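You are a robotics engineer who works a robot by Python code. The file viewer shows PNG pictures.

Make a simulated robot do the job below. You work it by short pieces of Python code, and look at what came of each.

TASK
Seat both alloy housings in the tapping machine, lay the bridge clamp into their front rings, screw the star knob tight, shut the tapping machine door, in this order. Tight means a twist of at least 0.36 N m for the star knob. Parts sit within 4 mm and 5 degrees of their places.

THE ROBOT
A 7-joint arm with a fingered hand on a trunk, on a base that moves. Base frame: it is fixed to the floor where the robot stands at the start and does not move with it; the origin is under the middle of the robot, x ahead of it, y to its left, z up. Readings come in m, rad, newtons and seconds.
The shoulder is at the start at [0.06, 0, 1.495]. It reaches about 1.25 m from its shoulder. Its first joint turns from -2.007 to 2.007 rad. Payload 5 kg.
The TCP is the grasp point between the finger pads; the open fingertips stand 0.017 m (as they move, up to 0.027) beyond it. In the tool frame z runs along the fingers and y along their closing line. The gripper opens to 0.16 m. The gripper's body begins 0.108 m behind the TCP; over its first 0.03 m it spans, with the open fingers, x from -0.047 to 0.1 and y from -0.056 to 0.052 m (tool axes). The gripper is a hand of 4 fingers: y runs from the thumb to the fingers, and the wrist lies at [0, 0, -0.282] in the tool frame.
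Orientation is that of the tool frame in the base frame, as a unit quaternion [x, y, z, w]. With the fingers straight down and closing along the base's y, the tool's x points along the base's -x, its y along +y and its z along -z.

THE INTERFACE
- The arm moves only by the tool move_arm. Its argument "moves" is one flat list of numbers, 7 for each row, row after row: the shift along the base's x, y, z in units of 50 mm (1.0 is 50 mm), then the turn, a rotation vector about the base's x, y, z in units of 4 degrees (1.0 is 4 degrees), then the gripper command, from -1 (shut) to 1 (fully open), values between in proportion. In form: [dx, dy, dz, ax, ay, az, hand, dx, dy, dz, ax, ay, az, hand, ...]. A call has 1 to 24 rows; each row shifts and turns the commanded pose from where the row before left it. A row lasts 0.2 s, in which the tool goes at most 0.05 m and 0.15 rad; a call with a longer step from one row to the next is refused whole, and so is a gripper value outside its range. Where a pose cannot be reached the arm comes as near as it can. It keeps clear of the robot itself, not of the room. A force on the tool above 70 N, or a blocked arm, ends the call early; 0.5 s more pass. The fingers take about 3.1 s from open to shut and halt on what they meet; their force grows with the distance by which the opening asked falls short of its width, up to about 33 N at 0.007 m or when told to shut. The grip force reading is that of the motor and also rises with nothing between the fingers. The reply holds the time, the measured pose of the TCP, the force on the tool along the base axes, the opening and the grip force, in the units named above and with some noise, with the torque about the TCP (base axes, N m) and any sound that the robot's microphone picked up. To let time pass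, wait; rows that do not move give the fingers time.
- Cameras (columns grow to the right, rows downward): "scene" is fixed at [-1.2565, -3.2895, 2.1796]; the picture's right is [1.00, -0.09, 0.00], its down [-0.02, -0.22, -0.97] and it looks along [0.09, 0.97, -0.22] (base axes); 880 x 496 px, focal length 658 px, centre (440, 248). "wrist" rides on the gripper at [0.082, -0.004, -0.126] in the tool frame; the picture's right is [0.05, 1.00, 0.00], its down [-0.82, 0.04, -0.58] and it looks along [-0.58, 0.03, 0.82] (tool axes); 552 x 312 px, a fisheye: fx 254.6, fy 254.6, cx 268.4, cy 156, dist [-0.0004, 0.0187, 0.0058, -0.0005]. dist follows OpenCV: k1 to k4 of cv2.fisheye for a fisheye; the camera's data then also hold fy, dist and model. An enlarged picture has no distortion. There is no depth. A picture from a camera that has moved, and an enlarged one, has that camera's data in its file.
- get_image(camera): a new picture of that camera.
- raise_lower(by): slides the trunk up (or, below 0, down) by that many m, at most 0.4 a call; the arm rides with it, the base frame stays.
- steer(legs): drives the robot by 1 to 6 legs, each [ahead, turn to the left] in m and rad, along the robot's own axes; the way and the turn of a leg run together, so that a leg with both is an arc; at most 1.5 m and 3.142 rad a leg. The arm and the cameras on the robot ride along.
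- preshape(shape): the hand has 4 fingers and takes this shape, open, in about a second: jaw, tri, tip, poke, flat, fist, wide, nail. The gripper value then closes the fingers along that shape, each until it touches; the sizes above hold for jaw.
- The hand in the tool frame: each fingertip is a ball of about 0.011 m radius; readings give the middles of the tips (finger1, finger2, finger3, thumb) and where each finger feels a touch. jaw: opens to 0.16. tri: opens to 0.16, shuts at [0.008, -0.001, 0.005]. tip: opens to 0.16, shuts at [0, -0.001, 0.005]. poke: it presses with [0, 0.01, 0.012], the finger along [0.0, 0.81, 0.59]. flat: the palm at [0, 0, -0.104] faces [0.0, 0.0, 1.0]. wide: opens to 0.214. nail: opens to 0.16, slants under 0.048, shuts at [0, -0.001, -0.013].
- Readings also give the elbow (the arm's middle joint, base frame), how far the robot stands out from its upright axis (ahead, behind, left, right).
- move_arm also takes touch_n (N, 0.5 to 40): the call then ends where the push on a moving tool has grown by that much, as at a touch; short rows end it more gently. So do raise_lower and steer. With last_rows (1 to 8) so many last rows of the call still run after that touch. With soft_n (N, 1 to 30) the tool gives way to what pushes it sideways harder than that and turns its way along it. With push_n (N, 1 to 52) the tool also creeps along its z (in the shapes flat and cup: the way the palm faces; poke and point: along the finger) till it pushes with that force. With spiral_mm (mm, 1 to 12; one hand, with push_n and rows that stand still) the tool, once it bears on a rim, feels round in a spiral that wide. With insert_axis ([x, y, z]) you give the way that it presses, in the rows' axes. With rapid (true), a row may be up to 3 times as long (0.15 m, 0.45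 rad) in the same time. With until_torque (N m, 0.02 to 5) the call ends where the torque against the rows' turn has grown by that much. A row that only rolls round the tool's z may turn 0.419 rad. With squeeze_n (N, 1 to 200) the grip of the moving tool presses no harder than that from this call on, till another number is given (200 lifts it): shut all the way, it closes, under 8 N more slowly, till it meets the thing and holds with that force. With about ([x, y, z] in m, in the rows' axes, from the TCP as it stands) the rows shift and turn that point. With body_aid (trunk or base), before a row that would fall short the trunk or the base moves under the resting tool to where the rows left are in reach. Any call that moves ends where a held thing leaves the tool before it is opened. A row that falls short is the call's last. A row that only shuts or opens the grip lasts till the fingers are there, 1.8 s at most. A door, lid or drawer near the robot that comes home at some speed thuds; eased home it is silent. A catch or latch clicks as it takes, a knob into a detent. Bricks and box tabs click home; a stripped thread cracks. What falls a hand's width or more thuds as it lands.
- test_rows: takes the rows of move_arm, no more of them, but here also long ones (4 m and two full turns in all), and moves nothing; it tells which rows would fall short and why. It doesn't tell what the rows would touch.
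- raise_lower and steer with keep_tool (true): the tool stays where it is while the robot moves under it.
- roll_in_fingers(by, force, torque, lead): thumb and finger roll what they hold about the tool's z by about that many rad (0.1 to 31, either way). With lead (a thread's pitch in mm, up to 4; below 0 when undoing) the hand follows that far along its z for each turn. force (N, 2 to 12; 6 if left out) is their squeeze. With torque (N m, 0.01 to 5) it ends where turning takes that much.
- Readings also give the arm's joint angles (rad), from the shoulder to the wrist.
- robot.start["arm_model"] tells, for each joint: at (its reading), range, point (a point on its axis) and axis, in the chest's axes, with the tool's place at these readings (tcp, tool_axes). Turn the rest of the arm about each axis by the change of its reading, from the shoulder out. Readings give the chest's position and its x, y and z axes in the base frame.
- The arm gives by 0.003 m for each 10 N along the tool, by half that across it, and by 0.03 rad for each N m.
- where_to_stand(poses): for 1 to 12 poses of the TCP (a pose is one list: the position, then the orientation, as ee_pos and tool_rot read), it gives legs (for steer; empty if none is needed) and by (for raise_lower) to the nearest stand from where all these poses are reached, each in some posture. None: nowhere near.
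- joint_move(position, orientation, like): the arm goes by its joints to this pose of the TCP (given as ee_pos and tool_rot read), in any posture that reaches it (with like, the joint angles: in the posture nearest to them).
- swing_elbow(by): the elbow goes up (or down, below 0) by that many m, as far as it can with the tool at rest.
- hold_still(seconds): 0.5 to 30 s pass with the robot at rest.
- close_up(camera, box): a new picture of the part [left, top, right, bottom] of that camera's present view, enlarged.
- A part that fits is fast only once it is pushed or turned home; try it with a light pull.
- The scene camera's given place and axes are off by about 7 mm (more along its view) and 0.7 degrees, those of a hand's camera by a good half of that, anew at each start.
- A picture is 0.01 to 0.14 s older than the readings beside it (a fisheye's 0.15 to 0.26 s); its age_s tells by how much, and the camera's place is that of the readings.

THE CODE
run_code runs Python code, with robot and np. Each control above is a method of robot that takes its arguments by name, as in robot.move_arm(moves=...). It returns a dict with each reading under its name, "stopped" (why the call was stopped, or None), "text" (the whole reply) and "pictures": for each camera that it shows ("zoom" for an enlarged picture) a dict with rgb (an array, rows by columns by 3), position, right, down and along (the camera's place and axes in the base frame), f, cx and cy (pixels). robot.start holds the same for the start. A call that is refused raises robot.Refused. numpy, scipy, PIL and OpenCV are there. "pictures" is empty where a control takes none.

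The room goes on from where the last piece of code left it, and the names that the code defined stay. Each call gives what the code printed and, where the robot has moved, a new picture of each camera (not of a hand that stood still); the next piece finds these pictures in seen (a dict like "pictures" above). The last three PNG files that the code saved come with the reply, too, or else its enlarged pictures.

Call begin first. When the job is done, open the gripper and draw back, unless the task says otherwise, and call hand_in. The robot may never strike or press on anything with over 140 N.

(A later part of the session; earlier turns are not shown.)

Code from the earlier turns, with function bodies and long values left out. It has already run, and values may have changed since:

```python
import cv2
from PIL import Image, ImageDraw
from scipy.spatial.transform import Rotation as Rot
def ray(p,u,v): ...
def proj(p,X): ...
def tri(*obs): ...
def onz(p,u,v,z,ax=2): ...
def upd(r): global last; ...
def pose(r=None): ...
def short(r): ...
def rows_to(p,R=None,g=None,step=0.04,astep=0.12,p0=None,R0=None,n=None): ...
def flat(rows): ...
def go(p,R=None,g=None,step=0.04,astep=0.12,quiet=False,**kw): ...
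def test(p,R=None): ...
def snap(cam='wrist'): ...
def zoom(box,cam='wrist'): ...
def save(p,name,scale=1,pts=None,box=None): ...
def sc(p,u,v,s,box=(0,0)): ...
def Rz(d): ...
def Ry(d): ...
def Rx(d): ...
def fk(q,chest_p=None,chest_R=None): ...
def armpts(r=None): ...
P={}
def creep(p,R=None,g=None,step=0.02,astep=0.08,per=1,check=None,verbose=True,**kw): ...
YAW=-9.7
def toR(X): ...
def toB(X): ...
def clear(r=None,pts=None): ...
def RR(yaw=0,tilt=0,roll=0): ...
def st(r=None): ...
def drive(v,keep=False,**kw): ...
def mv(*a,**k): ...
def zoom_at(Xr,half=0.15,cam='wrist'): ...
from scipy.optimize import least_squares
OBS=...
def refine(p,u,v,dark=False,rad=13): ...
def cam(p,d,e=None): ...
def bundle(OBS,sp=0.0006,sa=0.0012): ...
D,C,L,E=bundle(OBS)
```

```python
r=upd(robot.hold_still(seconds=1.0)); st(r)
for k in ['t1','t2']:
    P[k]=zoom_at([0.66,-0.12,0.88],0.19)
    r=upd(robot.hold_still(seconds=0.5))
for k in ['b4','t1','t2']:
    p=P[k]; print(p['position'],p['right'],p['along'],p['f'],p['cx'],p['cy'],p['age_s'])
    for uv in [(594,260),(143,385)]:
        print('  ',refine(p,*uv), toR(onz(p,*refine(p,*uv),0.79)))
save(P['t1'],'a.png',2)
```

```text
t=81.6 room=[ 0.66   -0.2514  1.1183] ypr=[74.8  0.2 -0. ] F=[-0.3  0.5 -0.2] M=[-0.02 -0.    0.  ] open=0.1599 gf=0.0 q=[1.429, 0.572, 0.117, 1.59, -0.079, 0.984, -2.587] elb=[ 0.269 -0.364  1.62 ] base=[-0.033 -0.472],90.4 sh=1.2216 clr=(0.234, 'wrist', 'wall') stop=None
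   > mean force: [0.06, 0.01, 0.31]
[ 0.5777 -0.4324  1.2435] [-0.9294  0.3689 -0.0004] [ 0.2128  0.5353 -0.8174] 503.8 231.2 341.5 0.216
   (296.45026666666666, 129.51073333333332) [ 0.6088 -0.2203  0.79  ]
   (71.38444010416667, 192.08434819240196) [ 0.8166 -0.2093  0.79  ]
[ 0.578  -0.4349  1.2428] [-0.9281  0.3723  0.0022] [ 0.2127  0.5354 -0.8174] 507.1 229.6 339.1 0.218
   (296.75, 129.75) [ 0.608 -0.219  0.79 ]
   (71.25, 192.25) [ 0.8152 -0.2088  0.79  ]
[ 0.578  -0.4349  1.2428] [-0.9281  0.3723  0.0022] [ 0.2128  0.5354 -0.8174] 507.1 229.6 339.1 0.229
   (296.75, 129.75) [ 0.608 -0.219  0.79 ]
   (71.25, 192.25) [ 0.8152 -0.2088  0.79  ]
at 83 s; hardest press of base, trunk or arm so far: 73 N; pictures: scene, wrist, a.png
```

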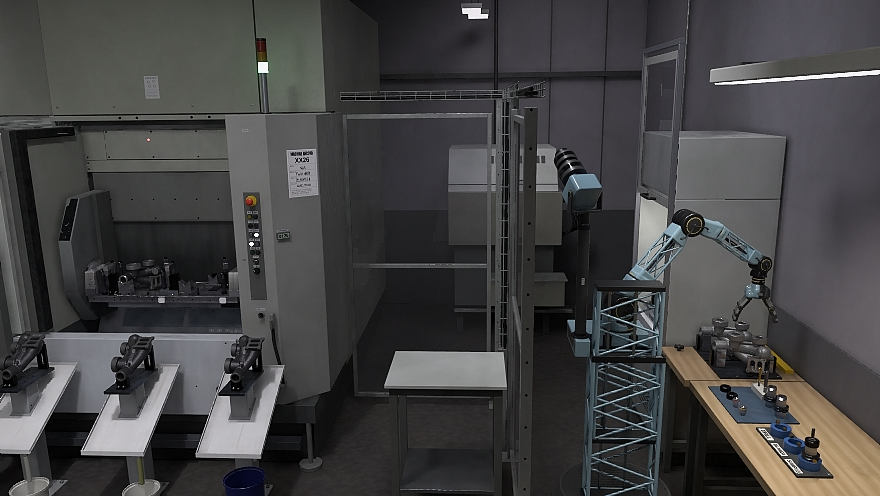

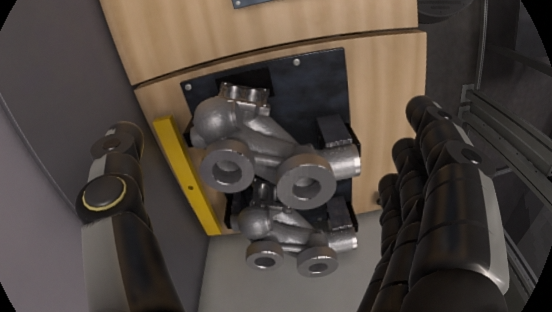

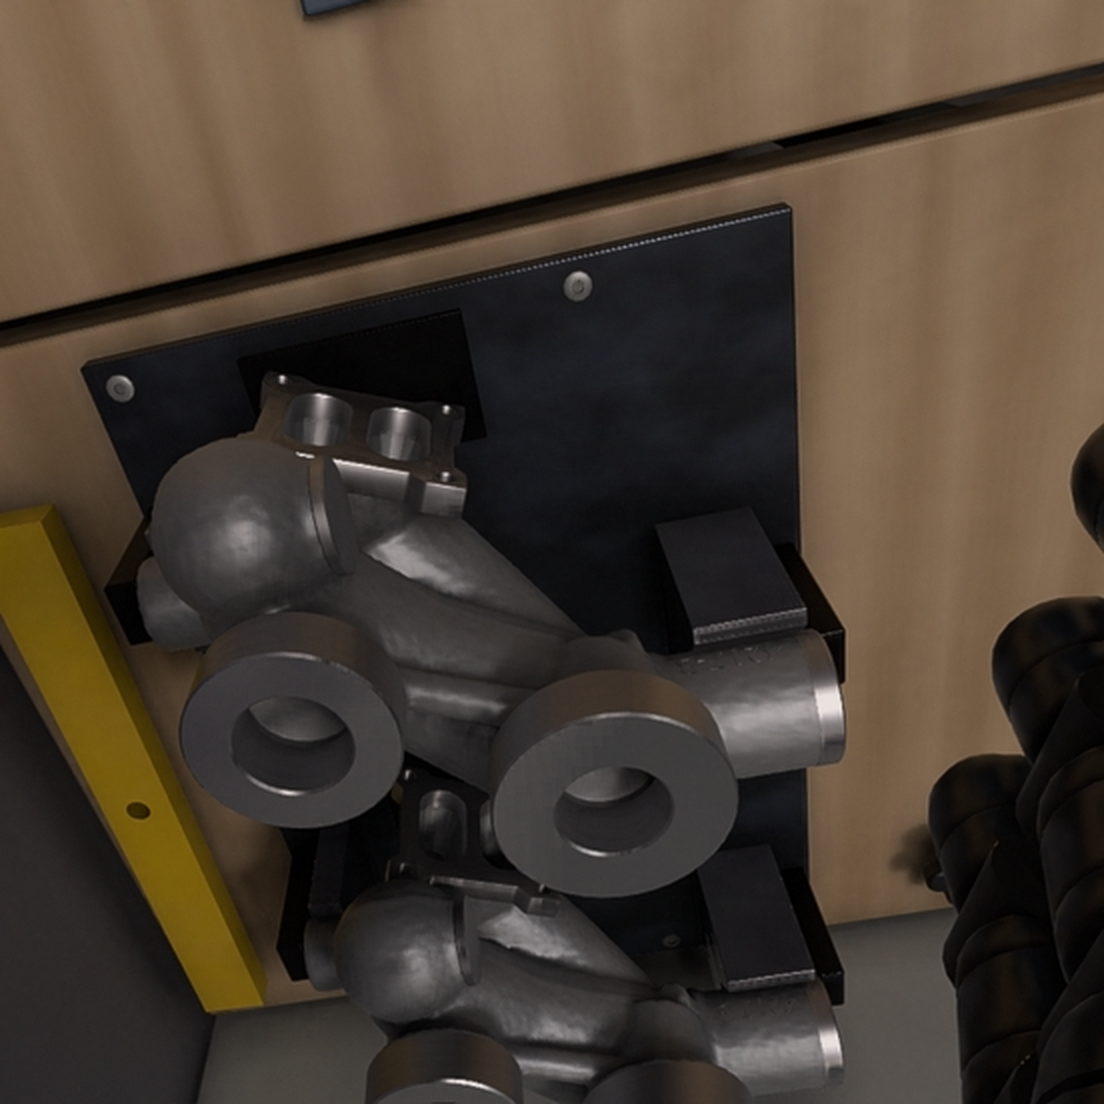

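```python
def settle(t=0.7):
    return upd(robot.hold_still(seconds=t))
P['v1']=P['t1']; P['v1b']=zoom_at([0.68,0.06,0.84],0.19)
for k,pp,yaw in [('v2',[0.60,-0.13,1.17],0),('v3',[0.72,-0.03,1.17],0),('v4',[0.47,-0.04,1.15],0),('v5',[0.63,-0.02,1.17],-75),('v6',[0.72,-0.10,1.17],-150)]:
    r=mv(pp,RR(yaw))
    if r is None: break
    settle()
    P[k]=zoom_at([0.67,-0.13,0.86],0.18); P[k+'b']=zoom_at([0.68,0.06,0.86],0.18)
save(P['v5'],'a.png',2); save(P['v6'],'b.png',2); save(P['v6b'],'c.png',2)
```

```text
t=87.7 room=[ 0.5999 -0.1299  1.1692] ypr=[ 0.3 -0.4 -0.2] F=[ 0.4 -0.1 -0.6] M=[-0.01  0.03 -0.01] open=0.1599 gf=0.1 q=[1.045, 0.492, -0.148, 1.606, 0.073, 1.045, -1.211] elb=[ 0.204 -0.278  1.642] base=[-0.033 -0.472],90.4 sh=1.2216 clr=(0.234, 'wrist', 'wallR') stop=None
t=90.8 room=[ 0.7208 -0.0297  1.1684] ypr=[-0.2  0.2 -0.1] F=[0.4 0.6 0. ] M=[-0.1   0.   -0.01] open=0.1599 gf=0.1 q=[1.044, 0.815, -0.129, 1.035, 0.099, 1.3, -1.148] elb=[ 0.307 -0.22   1.535] base=[-0.033 -0.472],90.4 sh=1.2216 clr=(0.136, 'wrist', 'wallR') stop=None
t=94.9 room=[ 0.4718 -0.0405  1.1525] ypr=[-0.2 -0.  -0.2] F=[-0.1  0.8 -0.5] M=[-0.01 -0.03  0.02] open=0.1599 gf=0.0 q=[0.84, 0.391, -0.124, 1.805, 0.054, 0.951, -0.976] elb=[ 0.14  -0.264  1.668] base=[-0.033 -0.472],90.4 sh=1.2224 clr=(0.144, 'wrist', 'wallR') stop=None
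t=100.8 room=[ 0.6293 -0.0206  1.1695] ypr=[-75.   -0.4   0.1] F=[ 0.1  0.5 -0.5] M=[-0.01  0.01  0.  ] open=0.1599 gf=0.0 q=[0.792, 0.67, -0.403, 1.347, 0.26, 1.176, 0.101] elb=[ 0.22  -0.185  1.59 ] base=[-0.033 -0.472],90.4 sh=1.2215 clr=(0.124, 'wrist', 'wallR') stop=None
t=106.4 room=[ 0.7203 -0.0994  1.1706] ypr=[-150.     0.2   -0.3] F=[-0.3  0.8  0.7] M=[-0.03 -0.02  0.02] open=0.1599 gf=0.2 q=[0.836, 0.819, -0.661, 1.175, 0.489, 1.299, 1.157] elb=[ 0.272 -0.173  1.538] base=[-0.033 -0.472],90.4 sh=1.2215 clr=(0.176, 'wrist', 'wall') stop=None
at 107 s; hardest press of base, trunk or arm so far: 73 N; pictures: scene, wrist, a.png, b.png, c.png
```

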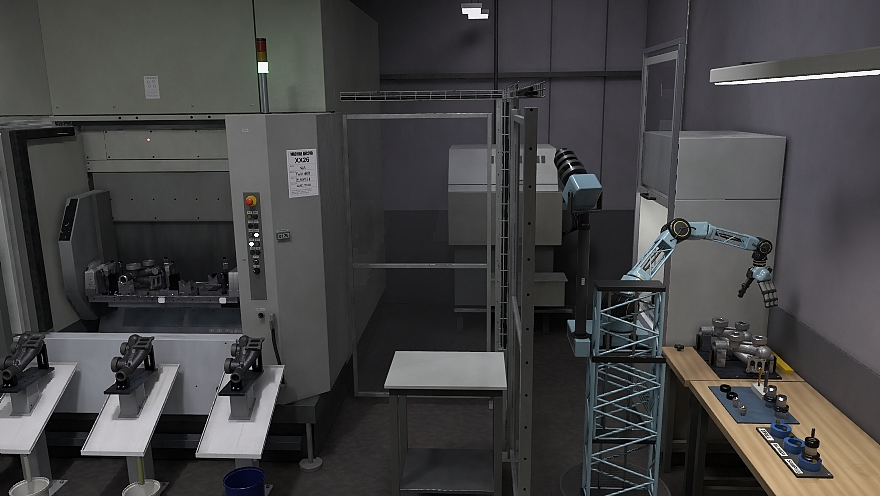

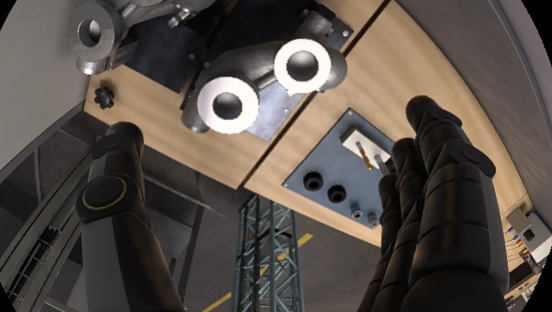

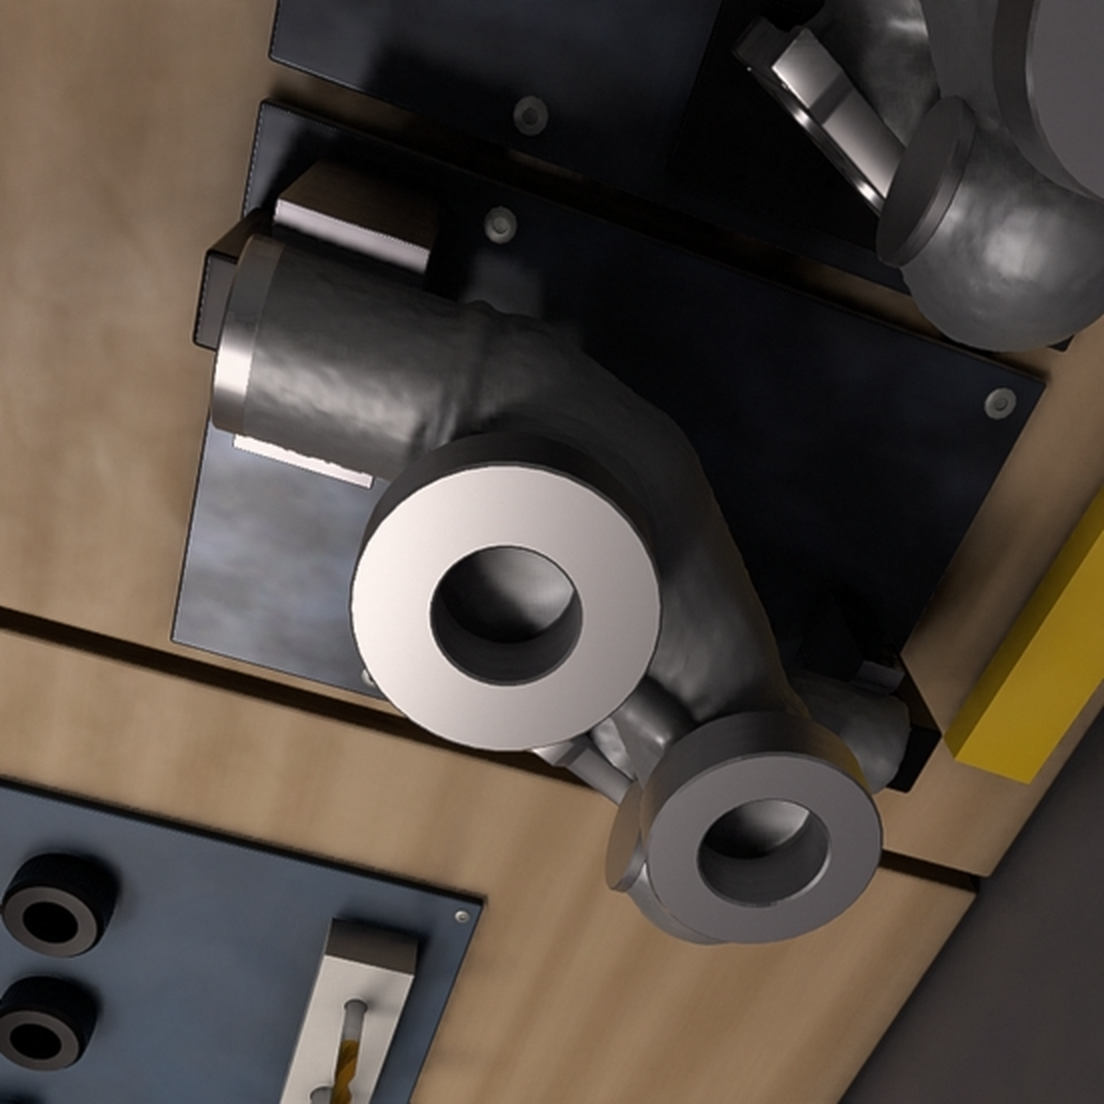

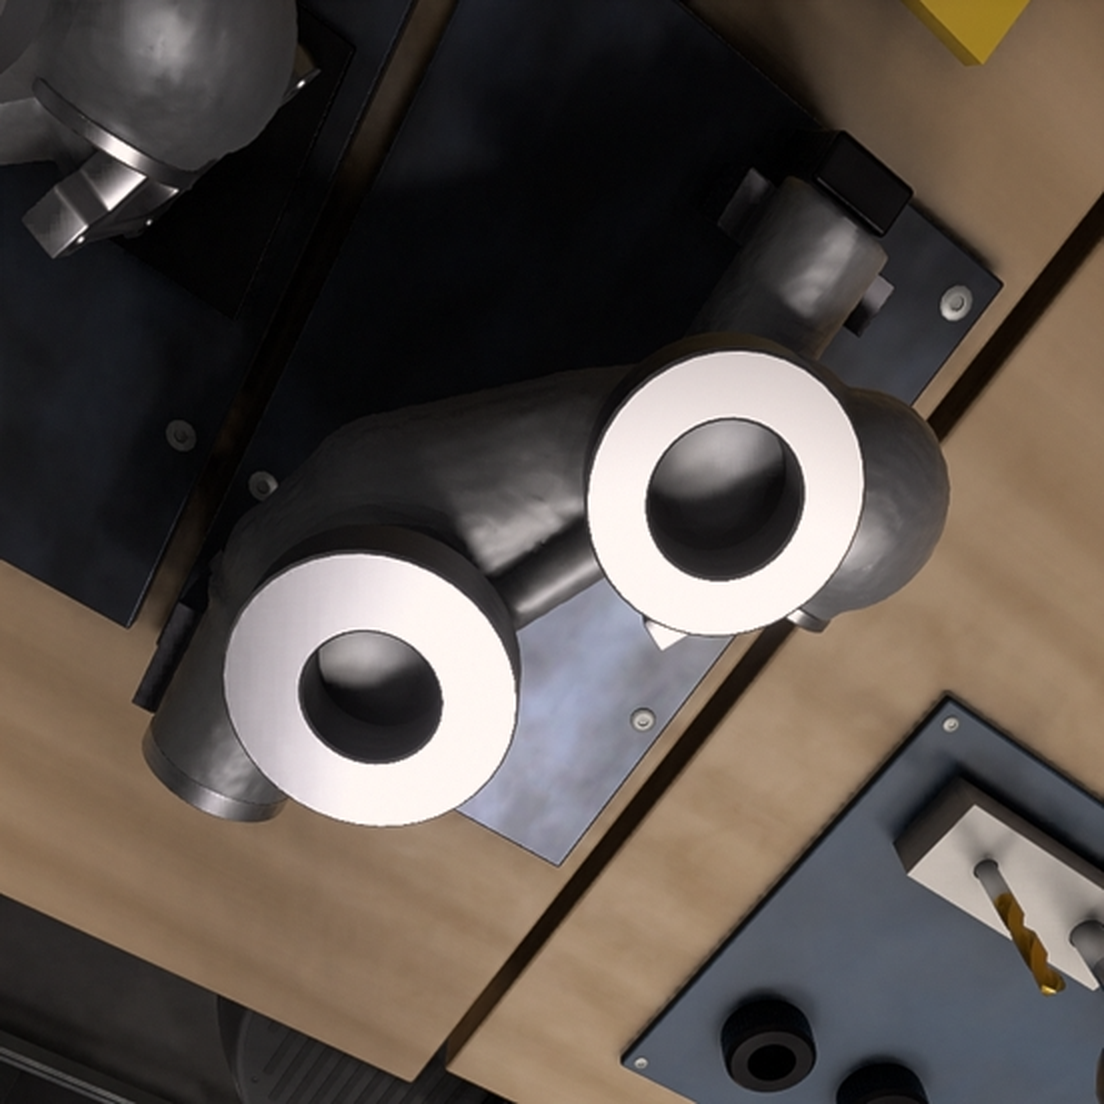

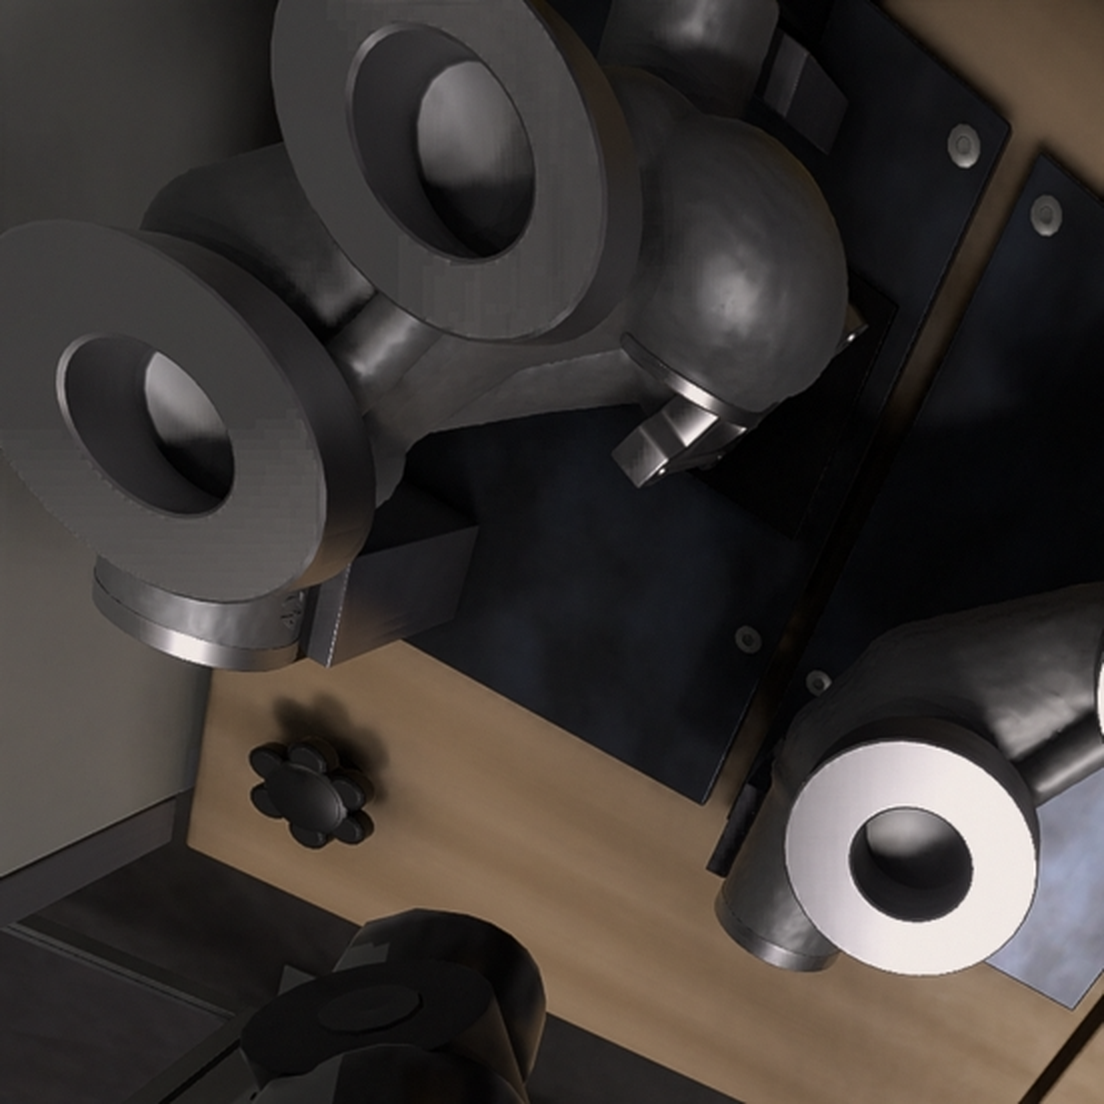

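```python
def rect(p,c,half,res,ax=((1,0,0),(0,1,0))):
    n=int(round(2*half/res))+1; t=np.linspace(-half,half,n)
    A,B=np.meshgrid(t,t,indexing='ij')
    X=np.array(c)+A[...,None]*np.array(ax[0])+B[...,None]*np.array(ax[1])
    uv=proj(p,toB(X.reshape(-1,3))).reshape(n,n,2).astype(np.float32)
    return cv2.remap(p['rgb'],uv[...,0],uv[...,1],cv2.INTER_CUBIC),X,uv
def find_disc(p,c,rad=0.0065,search=0.009,dark=False):
    res=0.0002; half=search+rad*1.5
    im,X,uv=rect(p,c,half,res)
    H,Wd=p['rgb'].shape[:2]
    g=im.astype(np.float32).mean(2)
    m=int(rad*1.45/res); yy,xx=np.mgrid[-m:m+1,-m:m+1]*res; rr=np.hypot(xx,yy)
    T=np.clip((rad-rr)/0.0008+.5,0,1).astype(np.float32)
    if dark: T=1-T
    else: T-=0.35*np.clip((rad*0.4-rr)/0.0008+.5,0,1).astype(np.float32)
    S=cv2.matchTemplate(g,T,cv2.TM_CCOEFF_NORMED); i,j=np.unravel_index(S.argmax(),S.shape)
    u,v=uv[i+m,j+m]
    ok=8<u<Wd-8 and 8<v<H-8
    return (float(u),float(v)),(S.max() if ok else 0),im[i:i+2*m+1,j:j+2*m+1],X[i+m,j+m]
def detect(keys,LM,D=np.zeros(6),thr=0.85,name='a.png'):
    O={}; tiles=[]
    for k in keys:
        O[k]={}
        for n,c in LM.items():
            uv,s,im,X=find_disc(cam(P[k],D),c,rad={'hole':0.0068,'mat':0.004}.get(n,0.0065),dark=n=='hole')
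            if s>thr:
                O[k][n]=uv; t=Image.fromarray(im).resize((100,100)); d=ImageDraw.Draw(t); d.text((0,0),f'{k} {n} {s:.2f}',fill=(255,255,0)); d.line([46,50,54,50],fill='red'); d.line([50,46,50,54],fill='red'); tiles.append(t)
    sh=Image.new('RGB',(1000,100*((len(tiles)+9)//10)))
    for i,t in enumerate(tiles): sh.paste(t,(100*(i%10),100*(i//10)))
    sh.save(name); return O
def bundle2(O,sp=0.0005,sa=0.0012,quiet=False,Dprior=None):
    ob=[(k,n,*uv) for k in O for n,uv in O[k].items()]
    key=lambda k:tuple(np.round(P[k]['position'],5))
    names=[n for n in sorted({o[1] for o in ob}) if len({key(o[0]) for o in ob if o[1]==n})>1]
    ob=[o for o in ob if o[1] in names]; views=sorted({key(o[0]) for o in ob})
    X0=np.array([tri(*[(P[k],u,v) for k,m,u,v in ob if m==n])[0] for n in names]); nv=len(views)
    def res(x):
        d=x[:6]; E=x[6:6+6*nv].reshape(-1,6); X=x[6+6*nv:].reshape(-1,3)
        C={k:cam(P[k],d,E[views.index(key(k))]) for k in {o[0] for o in ob}}
        out=[(proj(C[k],X[names.index(n)])[0]-[u,v])/0.4 for k,n,u,v in ob]
        return np.r_[np.concatenate(out),d[:3]/0.003,d[3:]/0.006,(E[:,:3]/sp).ravel(),(E[:,3:]/sa).ravel()]
    s=least_squares(res,np.r_[np.zeros(6+6*nv),X0.ravel()],x_scale=0.001,loss='soft_l1',f_scale=2)
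    x=s.x; cov=np.linalg.inv(s.jac.T@s.jac); sd=np.sqrt(np.diag(cov))
    d=x[:6]; E=x[6:6+6*nv].reshape(-1,6); X=x[6+6*nv:].reshape(-1,3); SD=sd[6+6*nv:].reshape(-1,3)
    print('mount',d,'sd',sd[:6],'rms px',np.sqrt(np.mean(s.fun[:2*len(ob)]**2))*0.4,'cost',s.cost,'n',len(ob))
    for n,a,b in zip(names,X,SD): print(n,toR(a),b)
    print('E rms',np.sqrt((E**2).mean(0)))
    return d,{k:cam(P[k],d,E[views.index(key(k))] if key(k) in views else None) for k in O},{n:toR(a) for n,a in zip(names,X)}
LM={'A1':[0.616,-0.224,0.80],'A2':[0.816,-0.224,0.80],'A3':[0.816,-0.03,0.80],'A4':[0.616,-0.03,0.80],'B1':[0.616,0.004,0.80],'B2':[0.816,0.004,0.80],'B3':[0.816,0.198,0.8],'B4':[0.616,0.198,0.8]}
for k,uv in [('v1',(578,286)),('v1',(120,388)),('v6',(643,719)),('v6',(956,302)),('v6',(181,435)),('v6',(262,486)),('v5',(531,116)),('v5',(500,225)),('v5',(1000,403))]:
    print(k,toR(onz(*sc(P[k],*uv,2),0.79)),toR(onz(*sc(P[k],*uv,2),0.80)))
print(toR(tri(sc(P['v1'],578,286,2),sc(P['v6'],643,719,2))[0]))
```

```text
v1 [ 0.6162 -0.2099  0.79  ] [ 0.6167 -0.2126  0.8   ]
v1 [ 0.8259 -0.2097  0.79  ] [ 0.8219 -0.2124  0.8   ]
v6 [ 0.6135 -0.2162  0.79  ] [ 0.617 -0.213  0.8  ]
v6 [ 0.8227 -0.2159  0.79  ] [ 0.8221 -0.2127  0.8   ]
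v6 [0.6128 0.0168 0.79  ] [0.6163 0.0154 0.8   ]
v6 [ 0.6125 -0.0197  0.79  ] [ 0.616  -0.0204  0.8   ]
v5 [0.6161 0.0144 0.79  ] [0.6159 0.0153 0.8   ]
v5 [ 0.6158 -0.0222  0.79  ] [ 0.6156 -0.0206  0.8   ]
v5 [ 0.8243 -0.0222  0.79  ] [ 0.8199 -0.0206  0.8   ]
[ 0.617  -0.2128  0.8004]
at 107 s; hardest press of base, trunk or arm so far: 73 N; pictures: none, as the robot has not moved
```

```python
LM={'A1':[0.616,-0.213,0.80],'A2':[0.821,-0.213,0.80],'A3':[0.821,-0.0205,0.80],'A4':[0.616,-0.0205,0.80],'B1':[0.616,0.0153,0.80],'B2':[0.821,0.0153,0.80],'B3':[0.821,0.208,0.8],'B4':[0.616,0.208,0.8]}
keys=[f'v{i}{s}' for i in range(1,7) for s in ['','b']]
OB=detect(keys,LM,thr=0.8)
D,C,L=bundle2(OB)
```

```text
mount [-0.0014  0.0008  0.0005  0.0011  0.0054 -0.0051] sd [0.002  0.0023 0.0027 0.0035 0.0036 0.0035] rms px 0.0744199885907517 cost 4.575437884911646 n 28
A1 [ 0.6171 -0.2134  0.8007] [0.0007 0.0006 0.0036]
A2 [ 0.8217 -0.2119  0.8009] [0.0008 0.0008 0.0036]
A3 [ 0.8201 -0.0198  0.8012] [0.0009 0.0007 0.004 ]
B1 [0.615  0.0148 0.8014] [0.0007 0.0007 0.0036]
B2 [0.8199 0.016  0.801 ] [0.0009 0.0008 0.0041]
E rms [0.0001 0.0002 0.0001 0.0006 0.0006 0.0002]
at 107 s; hardest press of base, trunk or arm so far: 73 N; pictures: a.png
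```

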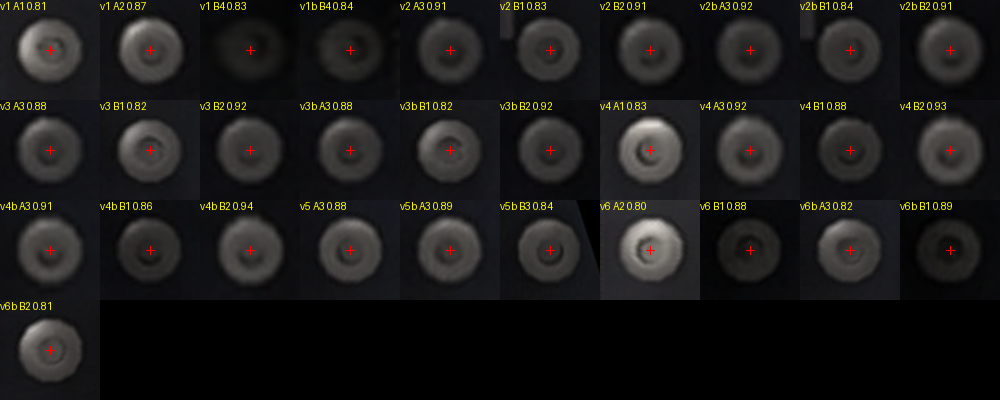

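```python
old=YAW; YAW=-9.28
cv=lambda x: Rz(old-YAW).apply(x)
LM={k:cv(v) for k,v in LM.items()}
import functools
def find_disc_(p,c,rad=0.0065,search=0.009,dark=False,_f=find_disc): return _f(p,c,0.0058 if rad==0.0065 else rad,search,dark)
find_disc=find_disc_
OB=detect(keys,LM,D,thr=0.8)
D,C,L=bundle2(OB)
from scipy.ndimage import map_coordinates, gaussian_filter
def fit_circle(cams,c,r,iters=4,w0=0.004,arc=None,fixz=False):
    x=np.r_[c,r].astype(float)
    th=np.linspace(0,2*np.pi,90,endpoint=False)
    Gs=[gaussian_filter(p['rgb'].astype(float).mean(2),0.6) for p in cams]
    for it in range(iters):
        w=max(w0/(1.8**it),0.0008); ts=np.linspace(-w,w,41); ob=[]
        for p,g in zip(cams,Gs):
            X=np.stack([x[0]+(x[3]+ts[None])*np.cos(th)[:,None],x[1]+(x[3]+ts[None])*np.sin(th)[:,None],np.full((len(th),len(ts)),x[2])],-1)
            uv=proj(p,toB(X.reshape(-1,3))).reshape(len(th),len(ts),2)
            I=map_coordinates(g,[uv[...,1],uv[...,0]],order=1,cval=np.nan); dI=np.abs(np.gradient(I,axis=1))/(ts[1]-ts[0])*0.001
            for i in range(len(th)):
                if np.isnan(dI[i]).any(): continue
                j=dI[i].argmax()
                if 0<j<len(ts)-1 and dI[i,j]>8: ob.append(ray(p,*uv[i,j]))
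        O=toR(np.array([o for o,d in ob])); Dd=toR(np.array([d for o,d in ob]))
        def res(y):
            z=x[2] if fixz else y[2]
            Q=O+Dd*((z-O[:,2])/Dd[:,2])[:,None]; return np.hypot(Q[:,0]-y[0],Q[:,1]-y[1])-y[3]
        s=least_squares(res,x,loss='cauchy',f_scale=0.0004,x_scale=0.001); x=s.x
    return x,len(ob),float(np.median(np.abs(s.fun)))
print(toR(tri(sc(C['v5'],506,614,2),sc(C['v6'],370,696,2),sc(C['v1'],614,811,2))[0]),toR(tri(sc(C['v5'],763,852,2),sc(C['v6'],725,499,2),sc(C['v1'],293,743,2))[0]))
fA=toR(tri(sc(C['v5'],506,614,2),sc(C['v6'],370,696,2),sc(C['v1'],614,811,2))[0]); rA=toR(tri(sc(C['v5'],763,852,2),sc(C['v6'],725,499,2),sc(C['v1'],293,743,2))[0])
cs=[C[f'v{i}'] for i in range(1,7)]; csb=[C[f'v{i}b'] for i in range(1,7)]
print(np.linalg.norm(toR(onz(*sc(C['v6'],224,680,2),fA[2]))-fA),np.linalg.norm(toR(onz(*sc(C['v6'],299,690,2),fA[2]))-fA),np.linalg.norm(toR(onz(*sc(C['v6'],588,499,2),rA[2]))-rA),np.linalg.norm(toR(onz(*sc(C['v6'],646,499,2),rA[2]))-rA))
```

```text
mount [-0.0033  0.0014  0.0009  0.0019  0.0083 -0.0029] sd [0.0018 0.0023 0.0027 0.0033 0.0035 0.0033] rms px 0.09400010683460727 cost 6.035214732865533 n 31
A1 [ 0.6155 -0.2178  0.8003] [0.0006 0.0006 0.0037]
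A2 [ 0.8197 -0.218   0.8011] [0.0008 0.0008 0.0037]
A3 [ 0.8197 -0.0262  0.8018] [0.0008 0.0007 0.0039]
B1 [0.6154 0.01   0.8016] [0.0006 0.0006 0.0036]
B2 [0.8197 0.0097 0.8019] [0.0009 0.0008 0.004 ]
E rms [0.0002 0.0002 0.0002 0.0006 0.0005 0.0003]
[ 0.6403 -0.0894  0.9815] [ 0.7404 -0.1421  0.981 ]
0.04216052800765098 0.020714085476576185 0.03622615316241054 0.020897536837516405
at 107 s; hardest press of base, trunk or arm so far: 73 N; pictures: a.png
```

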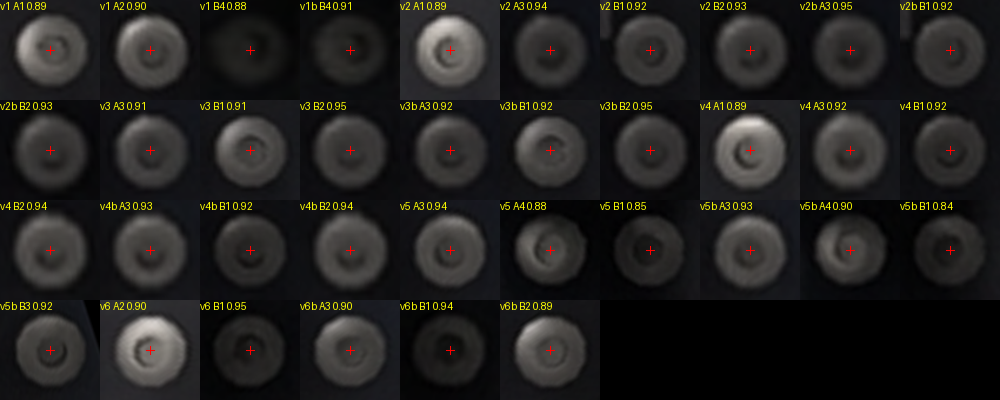

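```python
sh=np.array([0,0.2278,0])
RG={}
for n,c,r0,cc in [('Af',fA,0.0425,cs),('Af_in',fA,0.0205,cs),('Ar',rA,0.0365,cs),('Ar_in',rA,0.0205,cs),('Bf',fA+sh,0.0425,csb),('Bf_in',fA+sh,0.0205,csb),('Br',rA+sh,0.0365,csb),('Br_in',rA+sh,0.0205,csb)]:
    RG[n]=fit_circle(cc,c,r0,w0=0.003); print(n,RG[n])
def topview(p,c,half,name,res=0.0004,grid=0.02,pts=None):
    im,X,uv=rect(p,c,half,res,ax=((-1,0,0),(0,-1,0)))
    im=Image.fromarray((255*(im/255.)**0.7).astype(np.uint8)); d=ImageDraw.Draw(im,'RGBA'); n=im.width
    for k in range(int(np.ceil((c[0]-half)/grid)),int((c[0]+half)/grid)+1):
        y=(c[0]+half-k*grid)/res; d.line([0,y,n,y],fill=(0,255,0,50)); d.text((2,y),f'{k*grid:.3f}',fill=(0,255,0))
    for k in range(int(np.ceil((c[1]-half)/grid)),int(np.floor((c[1]+half)/grid))+1):
        x=(c[1]+half-k*grid)/res; d.line([x,0,x,n],fill=(0,255,0,50)); d.text((x,2),f'{k*grid:.3f}',fill=(0,255,0))
    if pts is not None:
        for q in pts:
            y=(c[0]+half-q[0])/res; x=(c[1]+half-q[1])/res; d.line([x-5,y,x+5,y],fill='red'); d.line([x,y-5,x,y+5],fill='red')
    im.save(name)
topview(C['v2'],[0.68,-0.12,0.91],0.19,'a.png'); topview(C['v6'],[0.68,-0.12,0.91],0.19,'b.png')
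Zs=zoom([700,310,790,385],'scene')
Image.fromarray(Zs['rgb']).save('c.png')
```

```text
Af (array([ 0.6404, -0.0897,  0.9834,  0.0419]), 460, 0.00017554286375618192)
Af_in (array([ 0.6404, -0.0896,  0.9834,  0.0209]), 466, 0.00016246018355405012)
Ar (array([ 0.7403, -0.1418,  0.9833,  0.0361]), 423, 0.00020547394478493547)
Ar_in (array([ 0.7396, -0.1421,  0.9828,  0.0202]), 411, 0.00027437046005267945)
Bf (array([0.6405, 0.1386, 0.9815, 0.0429]), 258, 0.00018252154209478372)
Bf_in (array([0.6405, 0.138 , 0.9821, 0.02  ]), 309, 0.00023880926204056588)
Br (array([0.7398, 0.0858, 0.983 , 0.0366]), 317, 0.00024051885239400467)
Br_in (array([0.7404, 0.0859, 0.9822, 0.0201]), 384, 0.0002461403615485469)
at 107 s; hardest press of base, trunk or arm so far: 73 N; pictures: a.png, b.png, c.png
```

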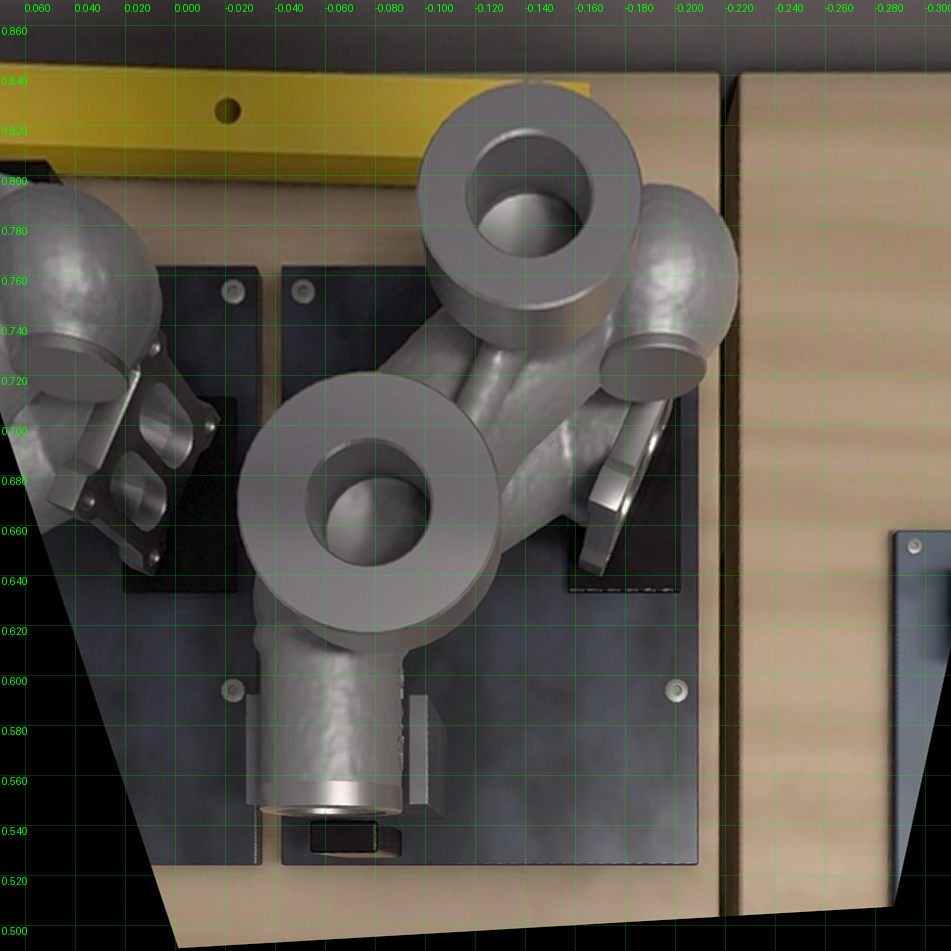

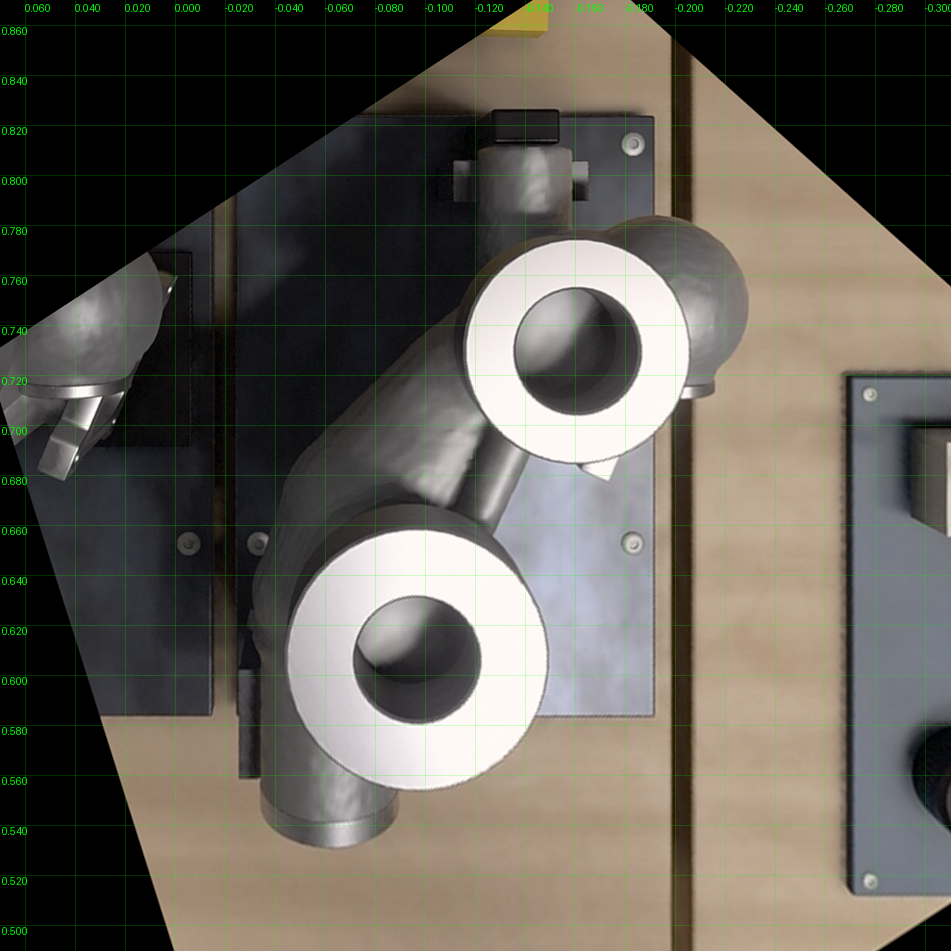

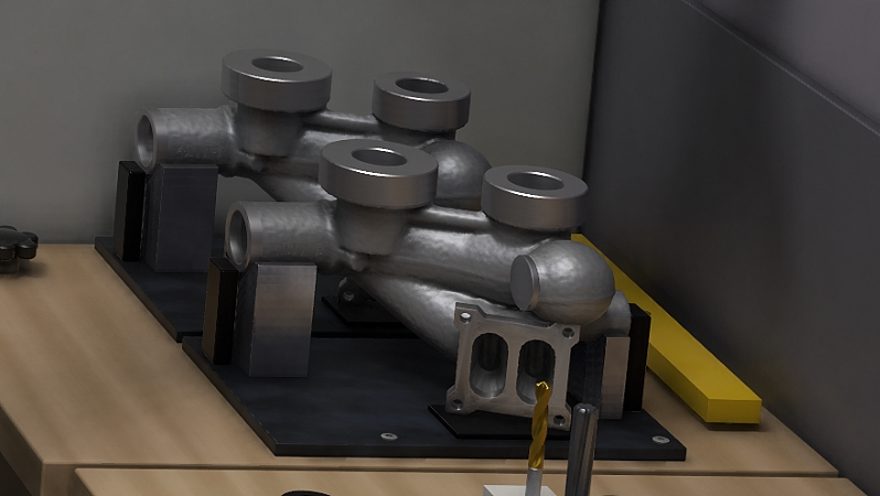

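```python
def show(p,name,scale=2,gam=0.6,pts=None,box=None):
    q=dict(p); q['rgb']=(255*(p['rgb']/255.)**gam).astype(np.uint8)
    save(q,name,scale,None if pts is None else toB(pts),box)
show(C['v3'],'a.png'); show(C['v4'],'b.png'); show(C['v4b'],'c.png')
for k in ['v1','v2','v3','v4','v5','v6']: print(k,toR(C[k]['position']))
```

```text
v1 [ 0.6441 -0.3354  1.2429]
v2 [ 0.5176 -0.1401  1.2946]
v3 [ 0.64   -0.0425  1.2959]
v4 [ 0.391  -0.0497  1.2797]
v5 [0.6021 0.0512 1.2942]
v6 [ 0.7859 -0.0596  1.2967]
at 107 s; hardest press of base, trunk or arm so far: 73 N; pictures: a.png, b.png, c.png
```

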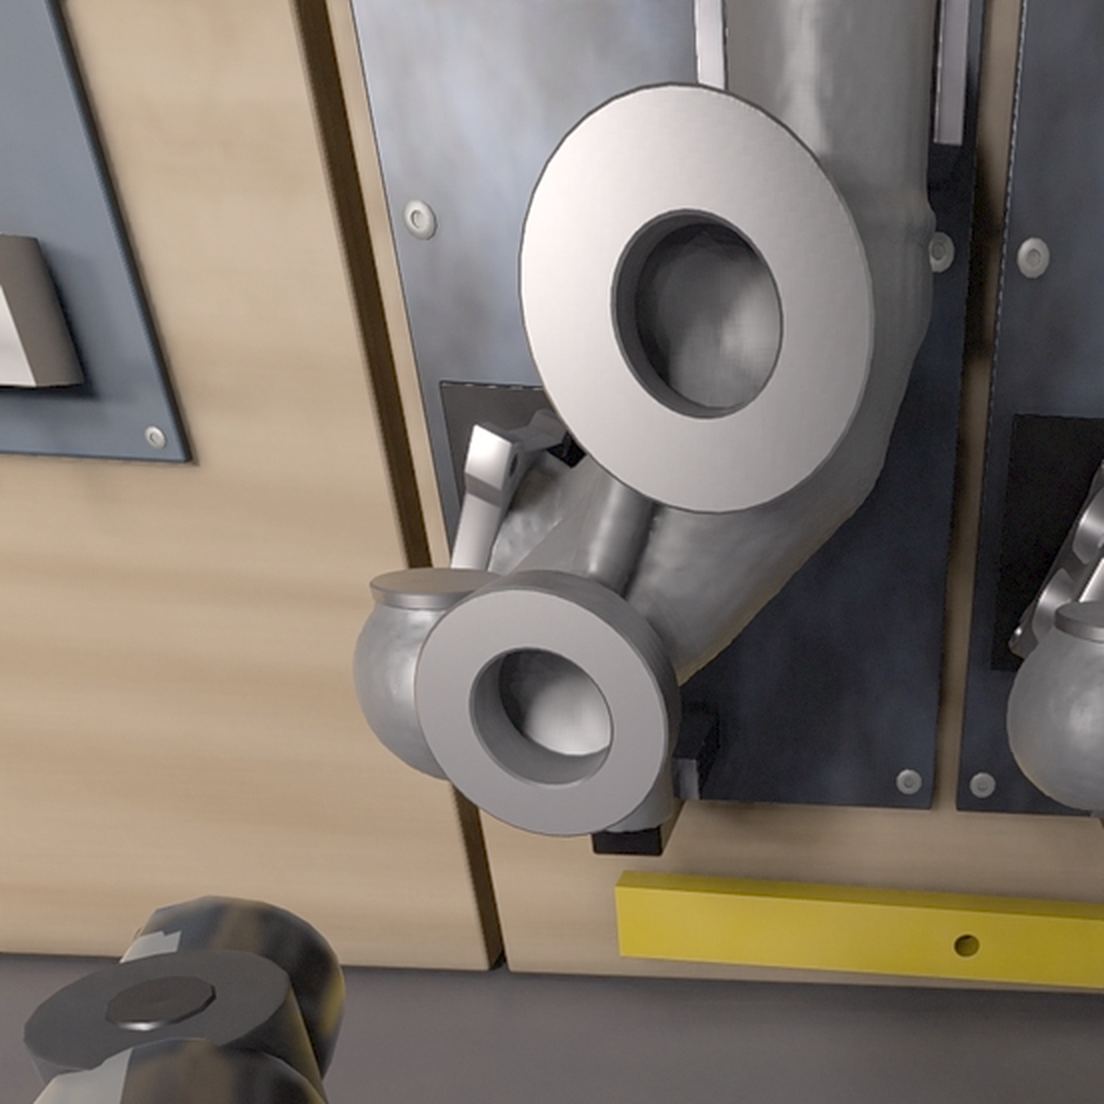

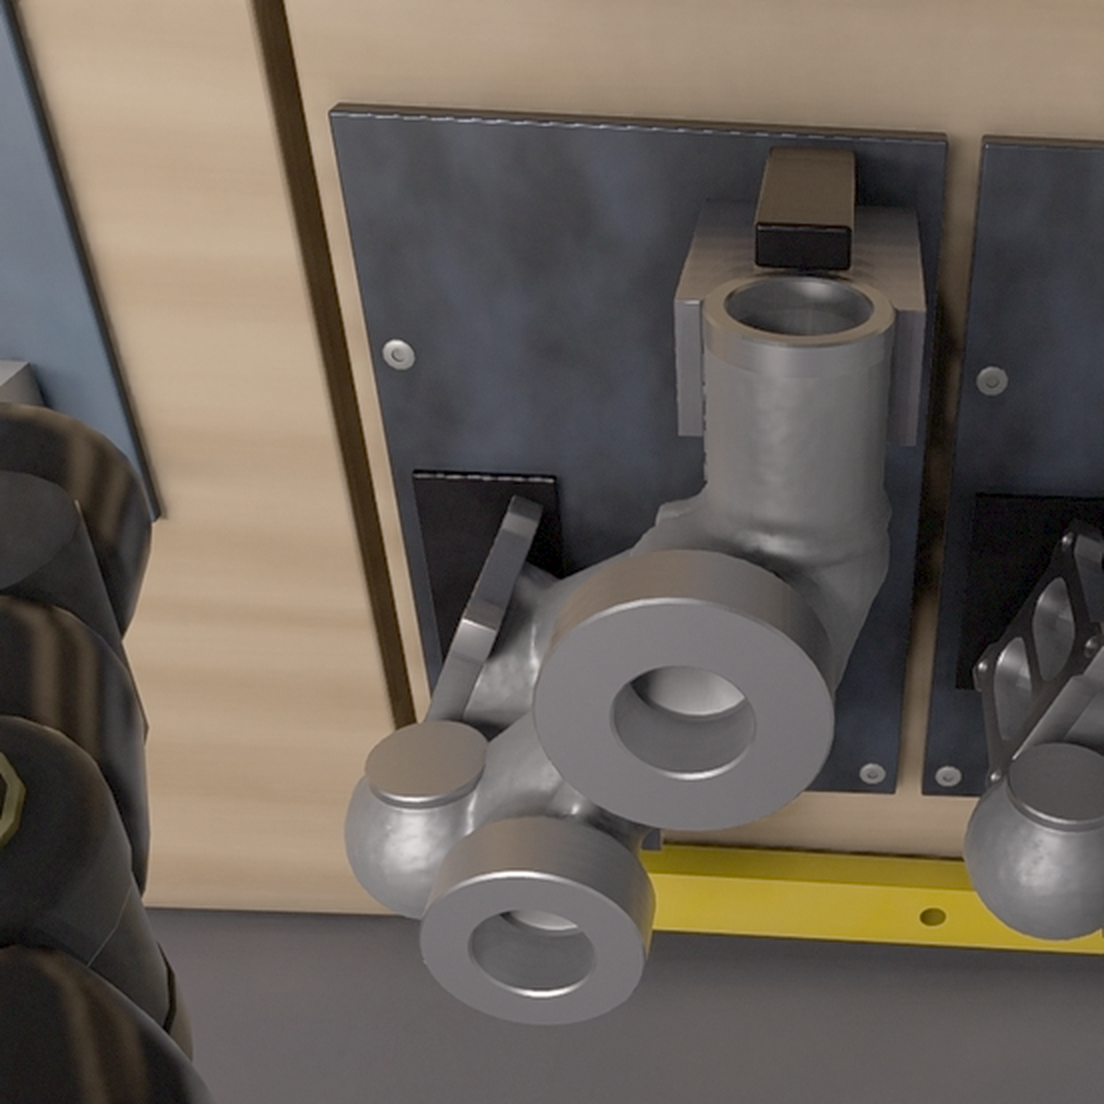

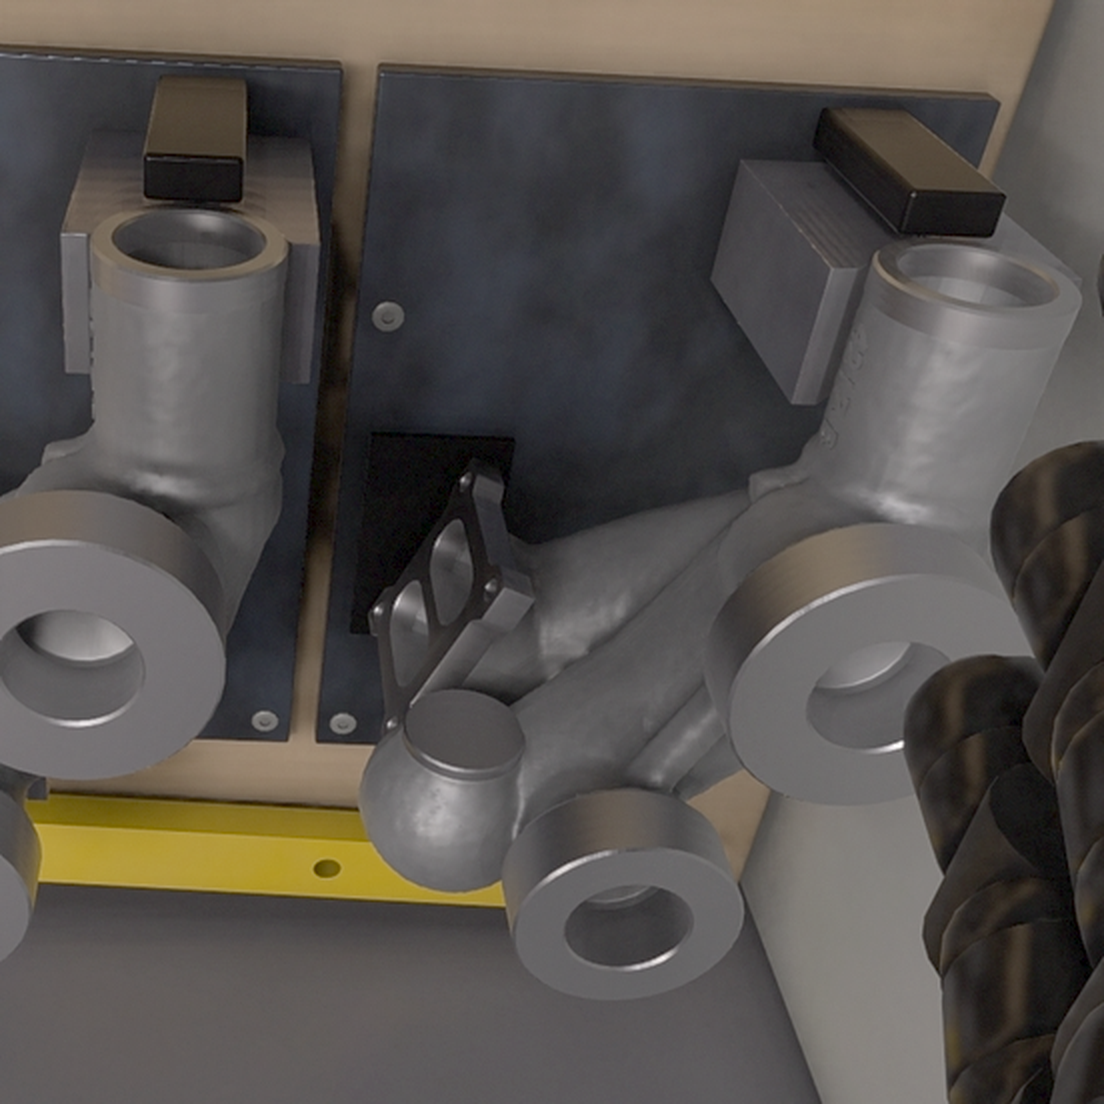

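```python
import matplotlib; matplotlib.use('Agg')
import matplotlib.pyplot as plt
ang=np.radians(-42); ax_=np.array([np.cos(ang),np.sin(ang),0]); lat=np.array([-np.sin(ang),np.cos(ang),0]); c0=np.array([0.69,-0.11,0])
SIL=[('v3',(850,515),(690,672),0),('v6',(370,412),(600,367),0),('v5',(690,450),(785,675),0),('v3',(588,468),(520,565),0),('v4b',(720,540),(515,680),1),('v4b',(745,492),(535,545),1),
('v1',(560,650),(380,565),0),('v1',(580,632),(465,525),0),('v6b',(420,430),(640,402),1),('v6b',(480,385),(625,350),1),('v1',(410,735),(490,785),0),('v6b',(180,172),(280,145),1)]
fig,axs=plt.subplots(1,3,figsize=(15,7))
for a,t in zip(axs,[-0.03,0,0.03]):
    for k,p1,p2,b in SIL:
        o,d1=ray(*sc(C[k],*p1,2)); _,d2=ray(*sc(C[k],*p2,2)); o=toR(o)-b*sh; n=np.cross(toR(d1),toR(d2))
        zs=np.array([0.82,0.99]); s=(n@(o-c0-t*ax_)-n[2]*zs)/(n@lat)
        a.plot(s,zs,label=f'{k}{p1}')
    a.set_xlim(-0.08,0.08); a.set_aspect('equal'); a.grid(); a.set_title(str(t))
axs[0].legend(fontsize=7); plt.tight_layout(); plt.savefig('a.png',dpi=90); plt.close()
print('ball',toR(tri(sc(C['v3'],460,675,2),sc(C['v1'],245,530,2),sc(C['v4'],428,832,2))[0]))
print('flange top',toR(tri(sc(C['v3'],474,425,2),sc(C['v4'],462,621,2))[0]))
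print('front pipe end',toR(tri(sc(C['v4'],800,305,2),sc(C['v5'],228,335,2))[0]))
print('hole',toR(tri(sc(C['v3'],966,945,2),sc(C['v4'],933,917,2),sc(C['v1'],138,811,2))[0]))
```

```text
Traceback (most recent call last):
  File "code37", line 1, in <module>
    import matplotlib; matplotlib.use('Agg')
    ^^^^^^^^^^^^^^^^^
ModuleNotFoundError: No module named 'matplotlib'
at 107 s; hardest press of base, trunk or arm so far: 73 N; pictures: none, as the robot has not moved
```

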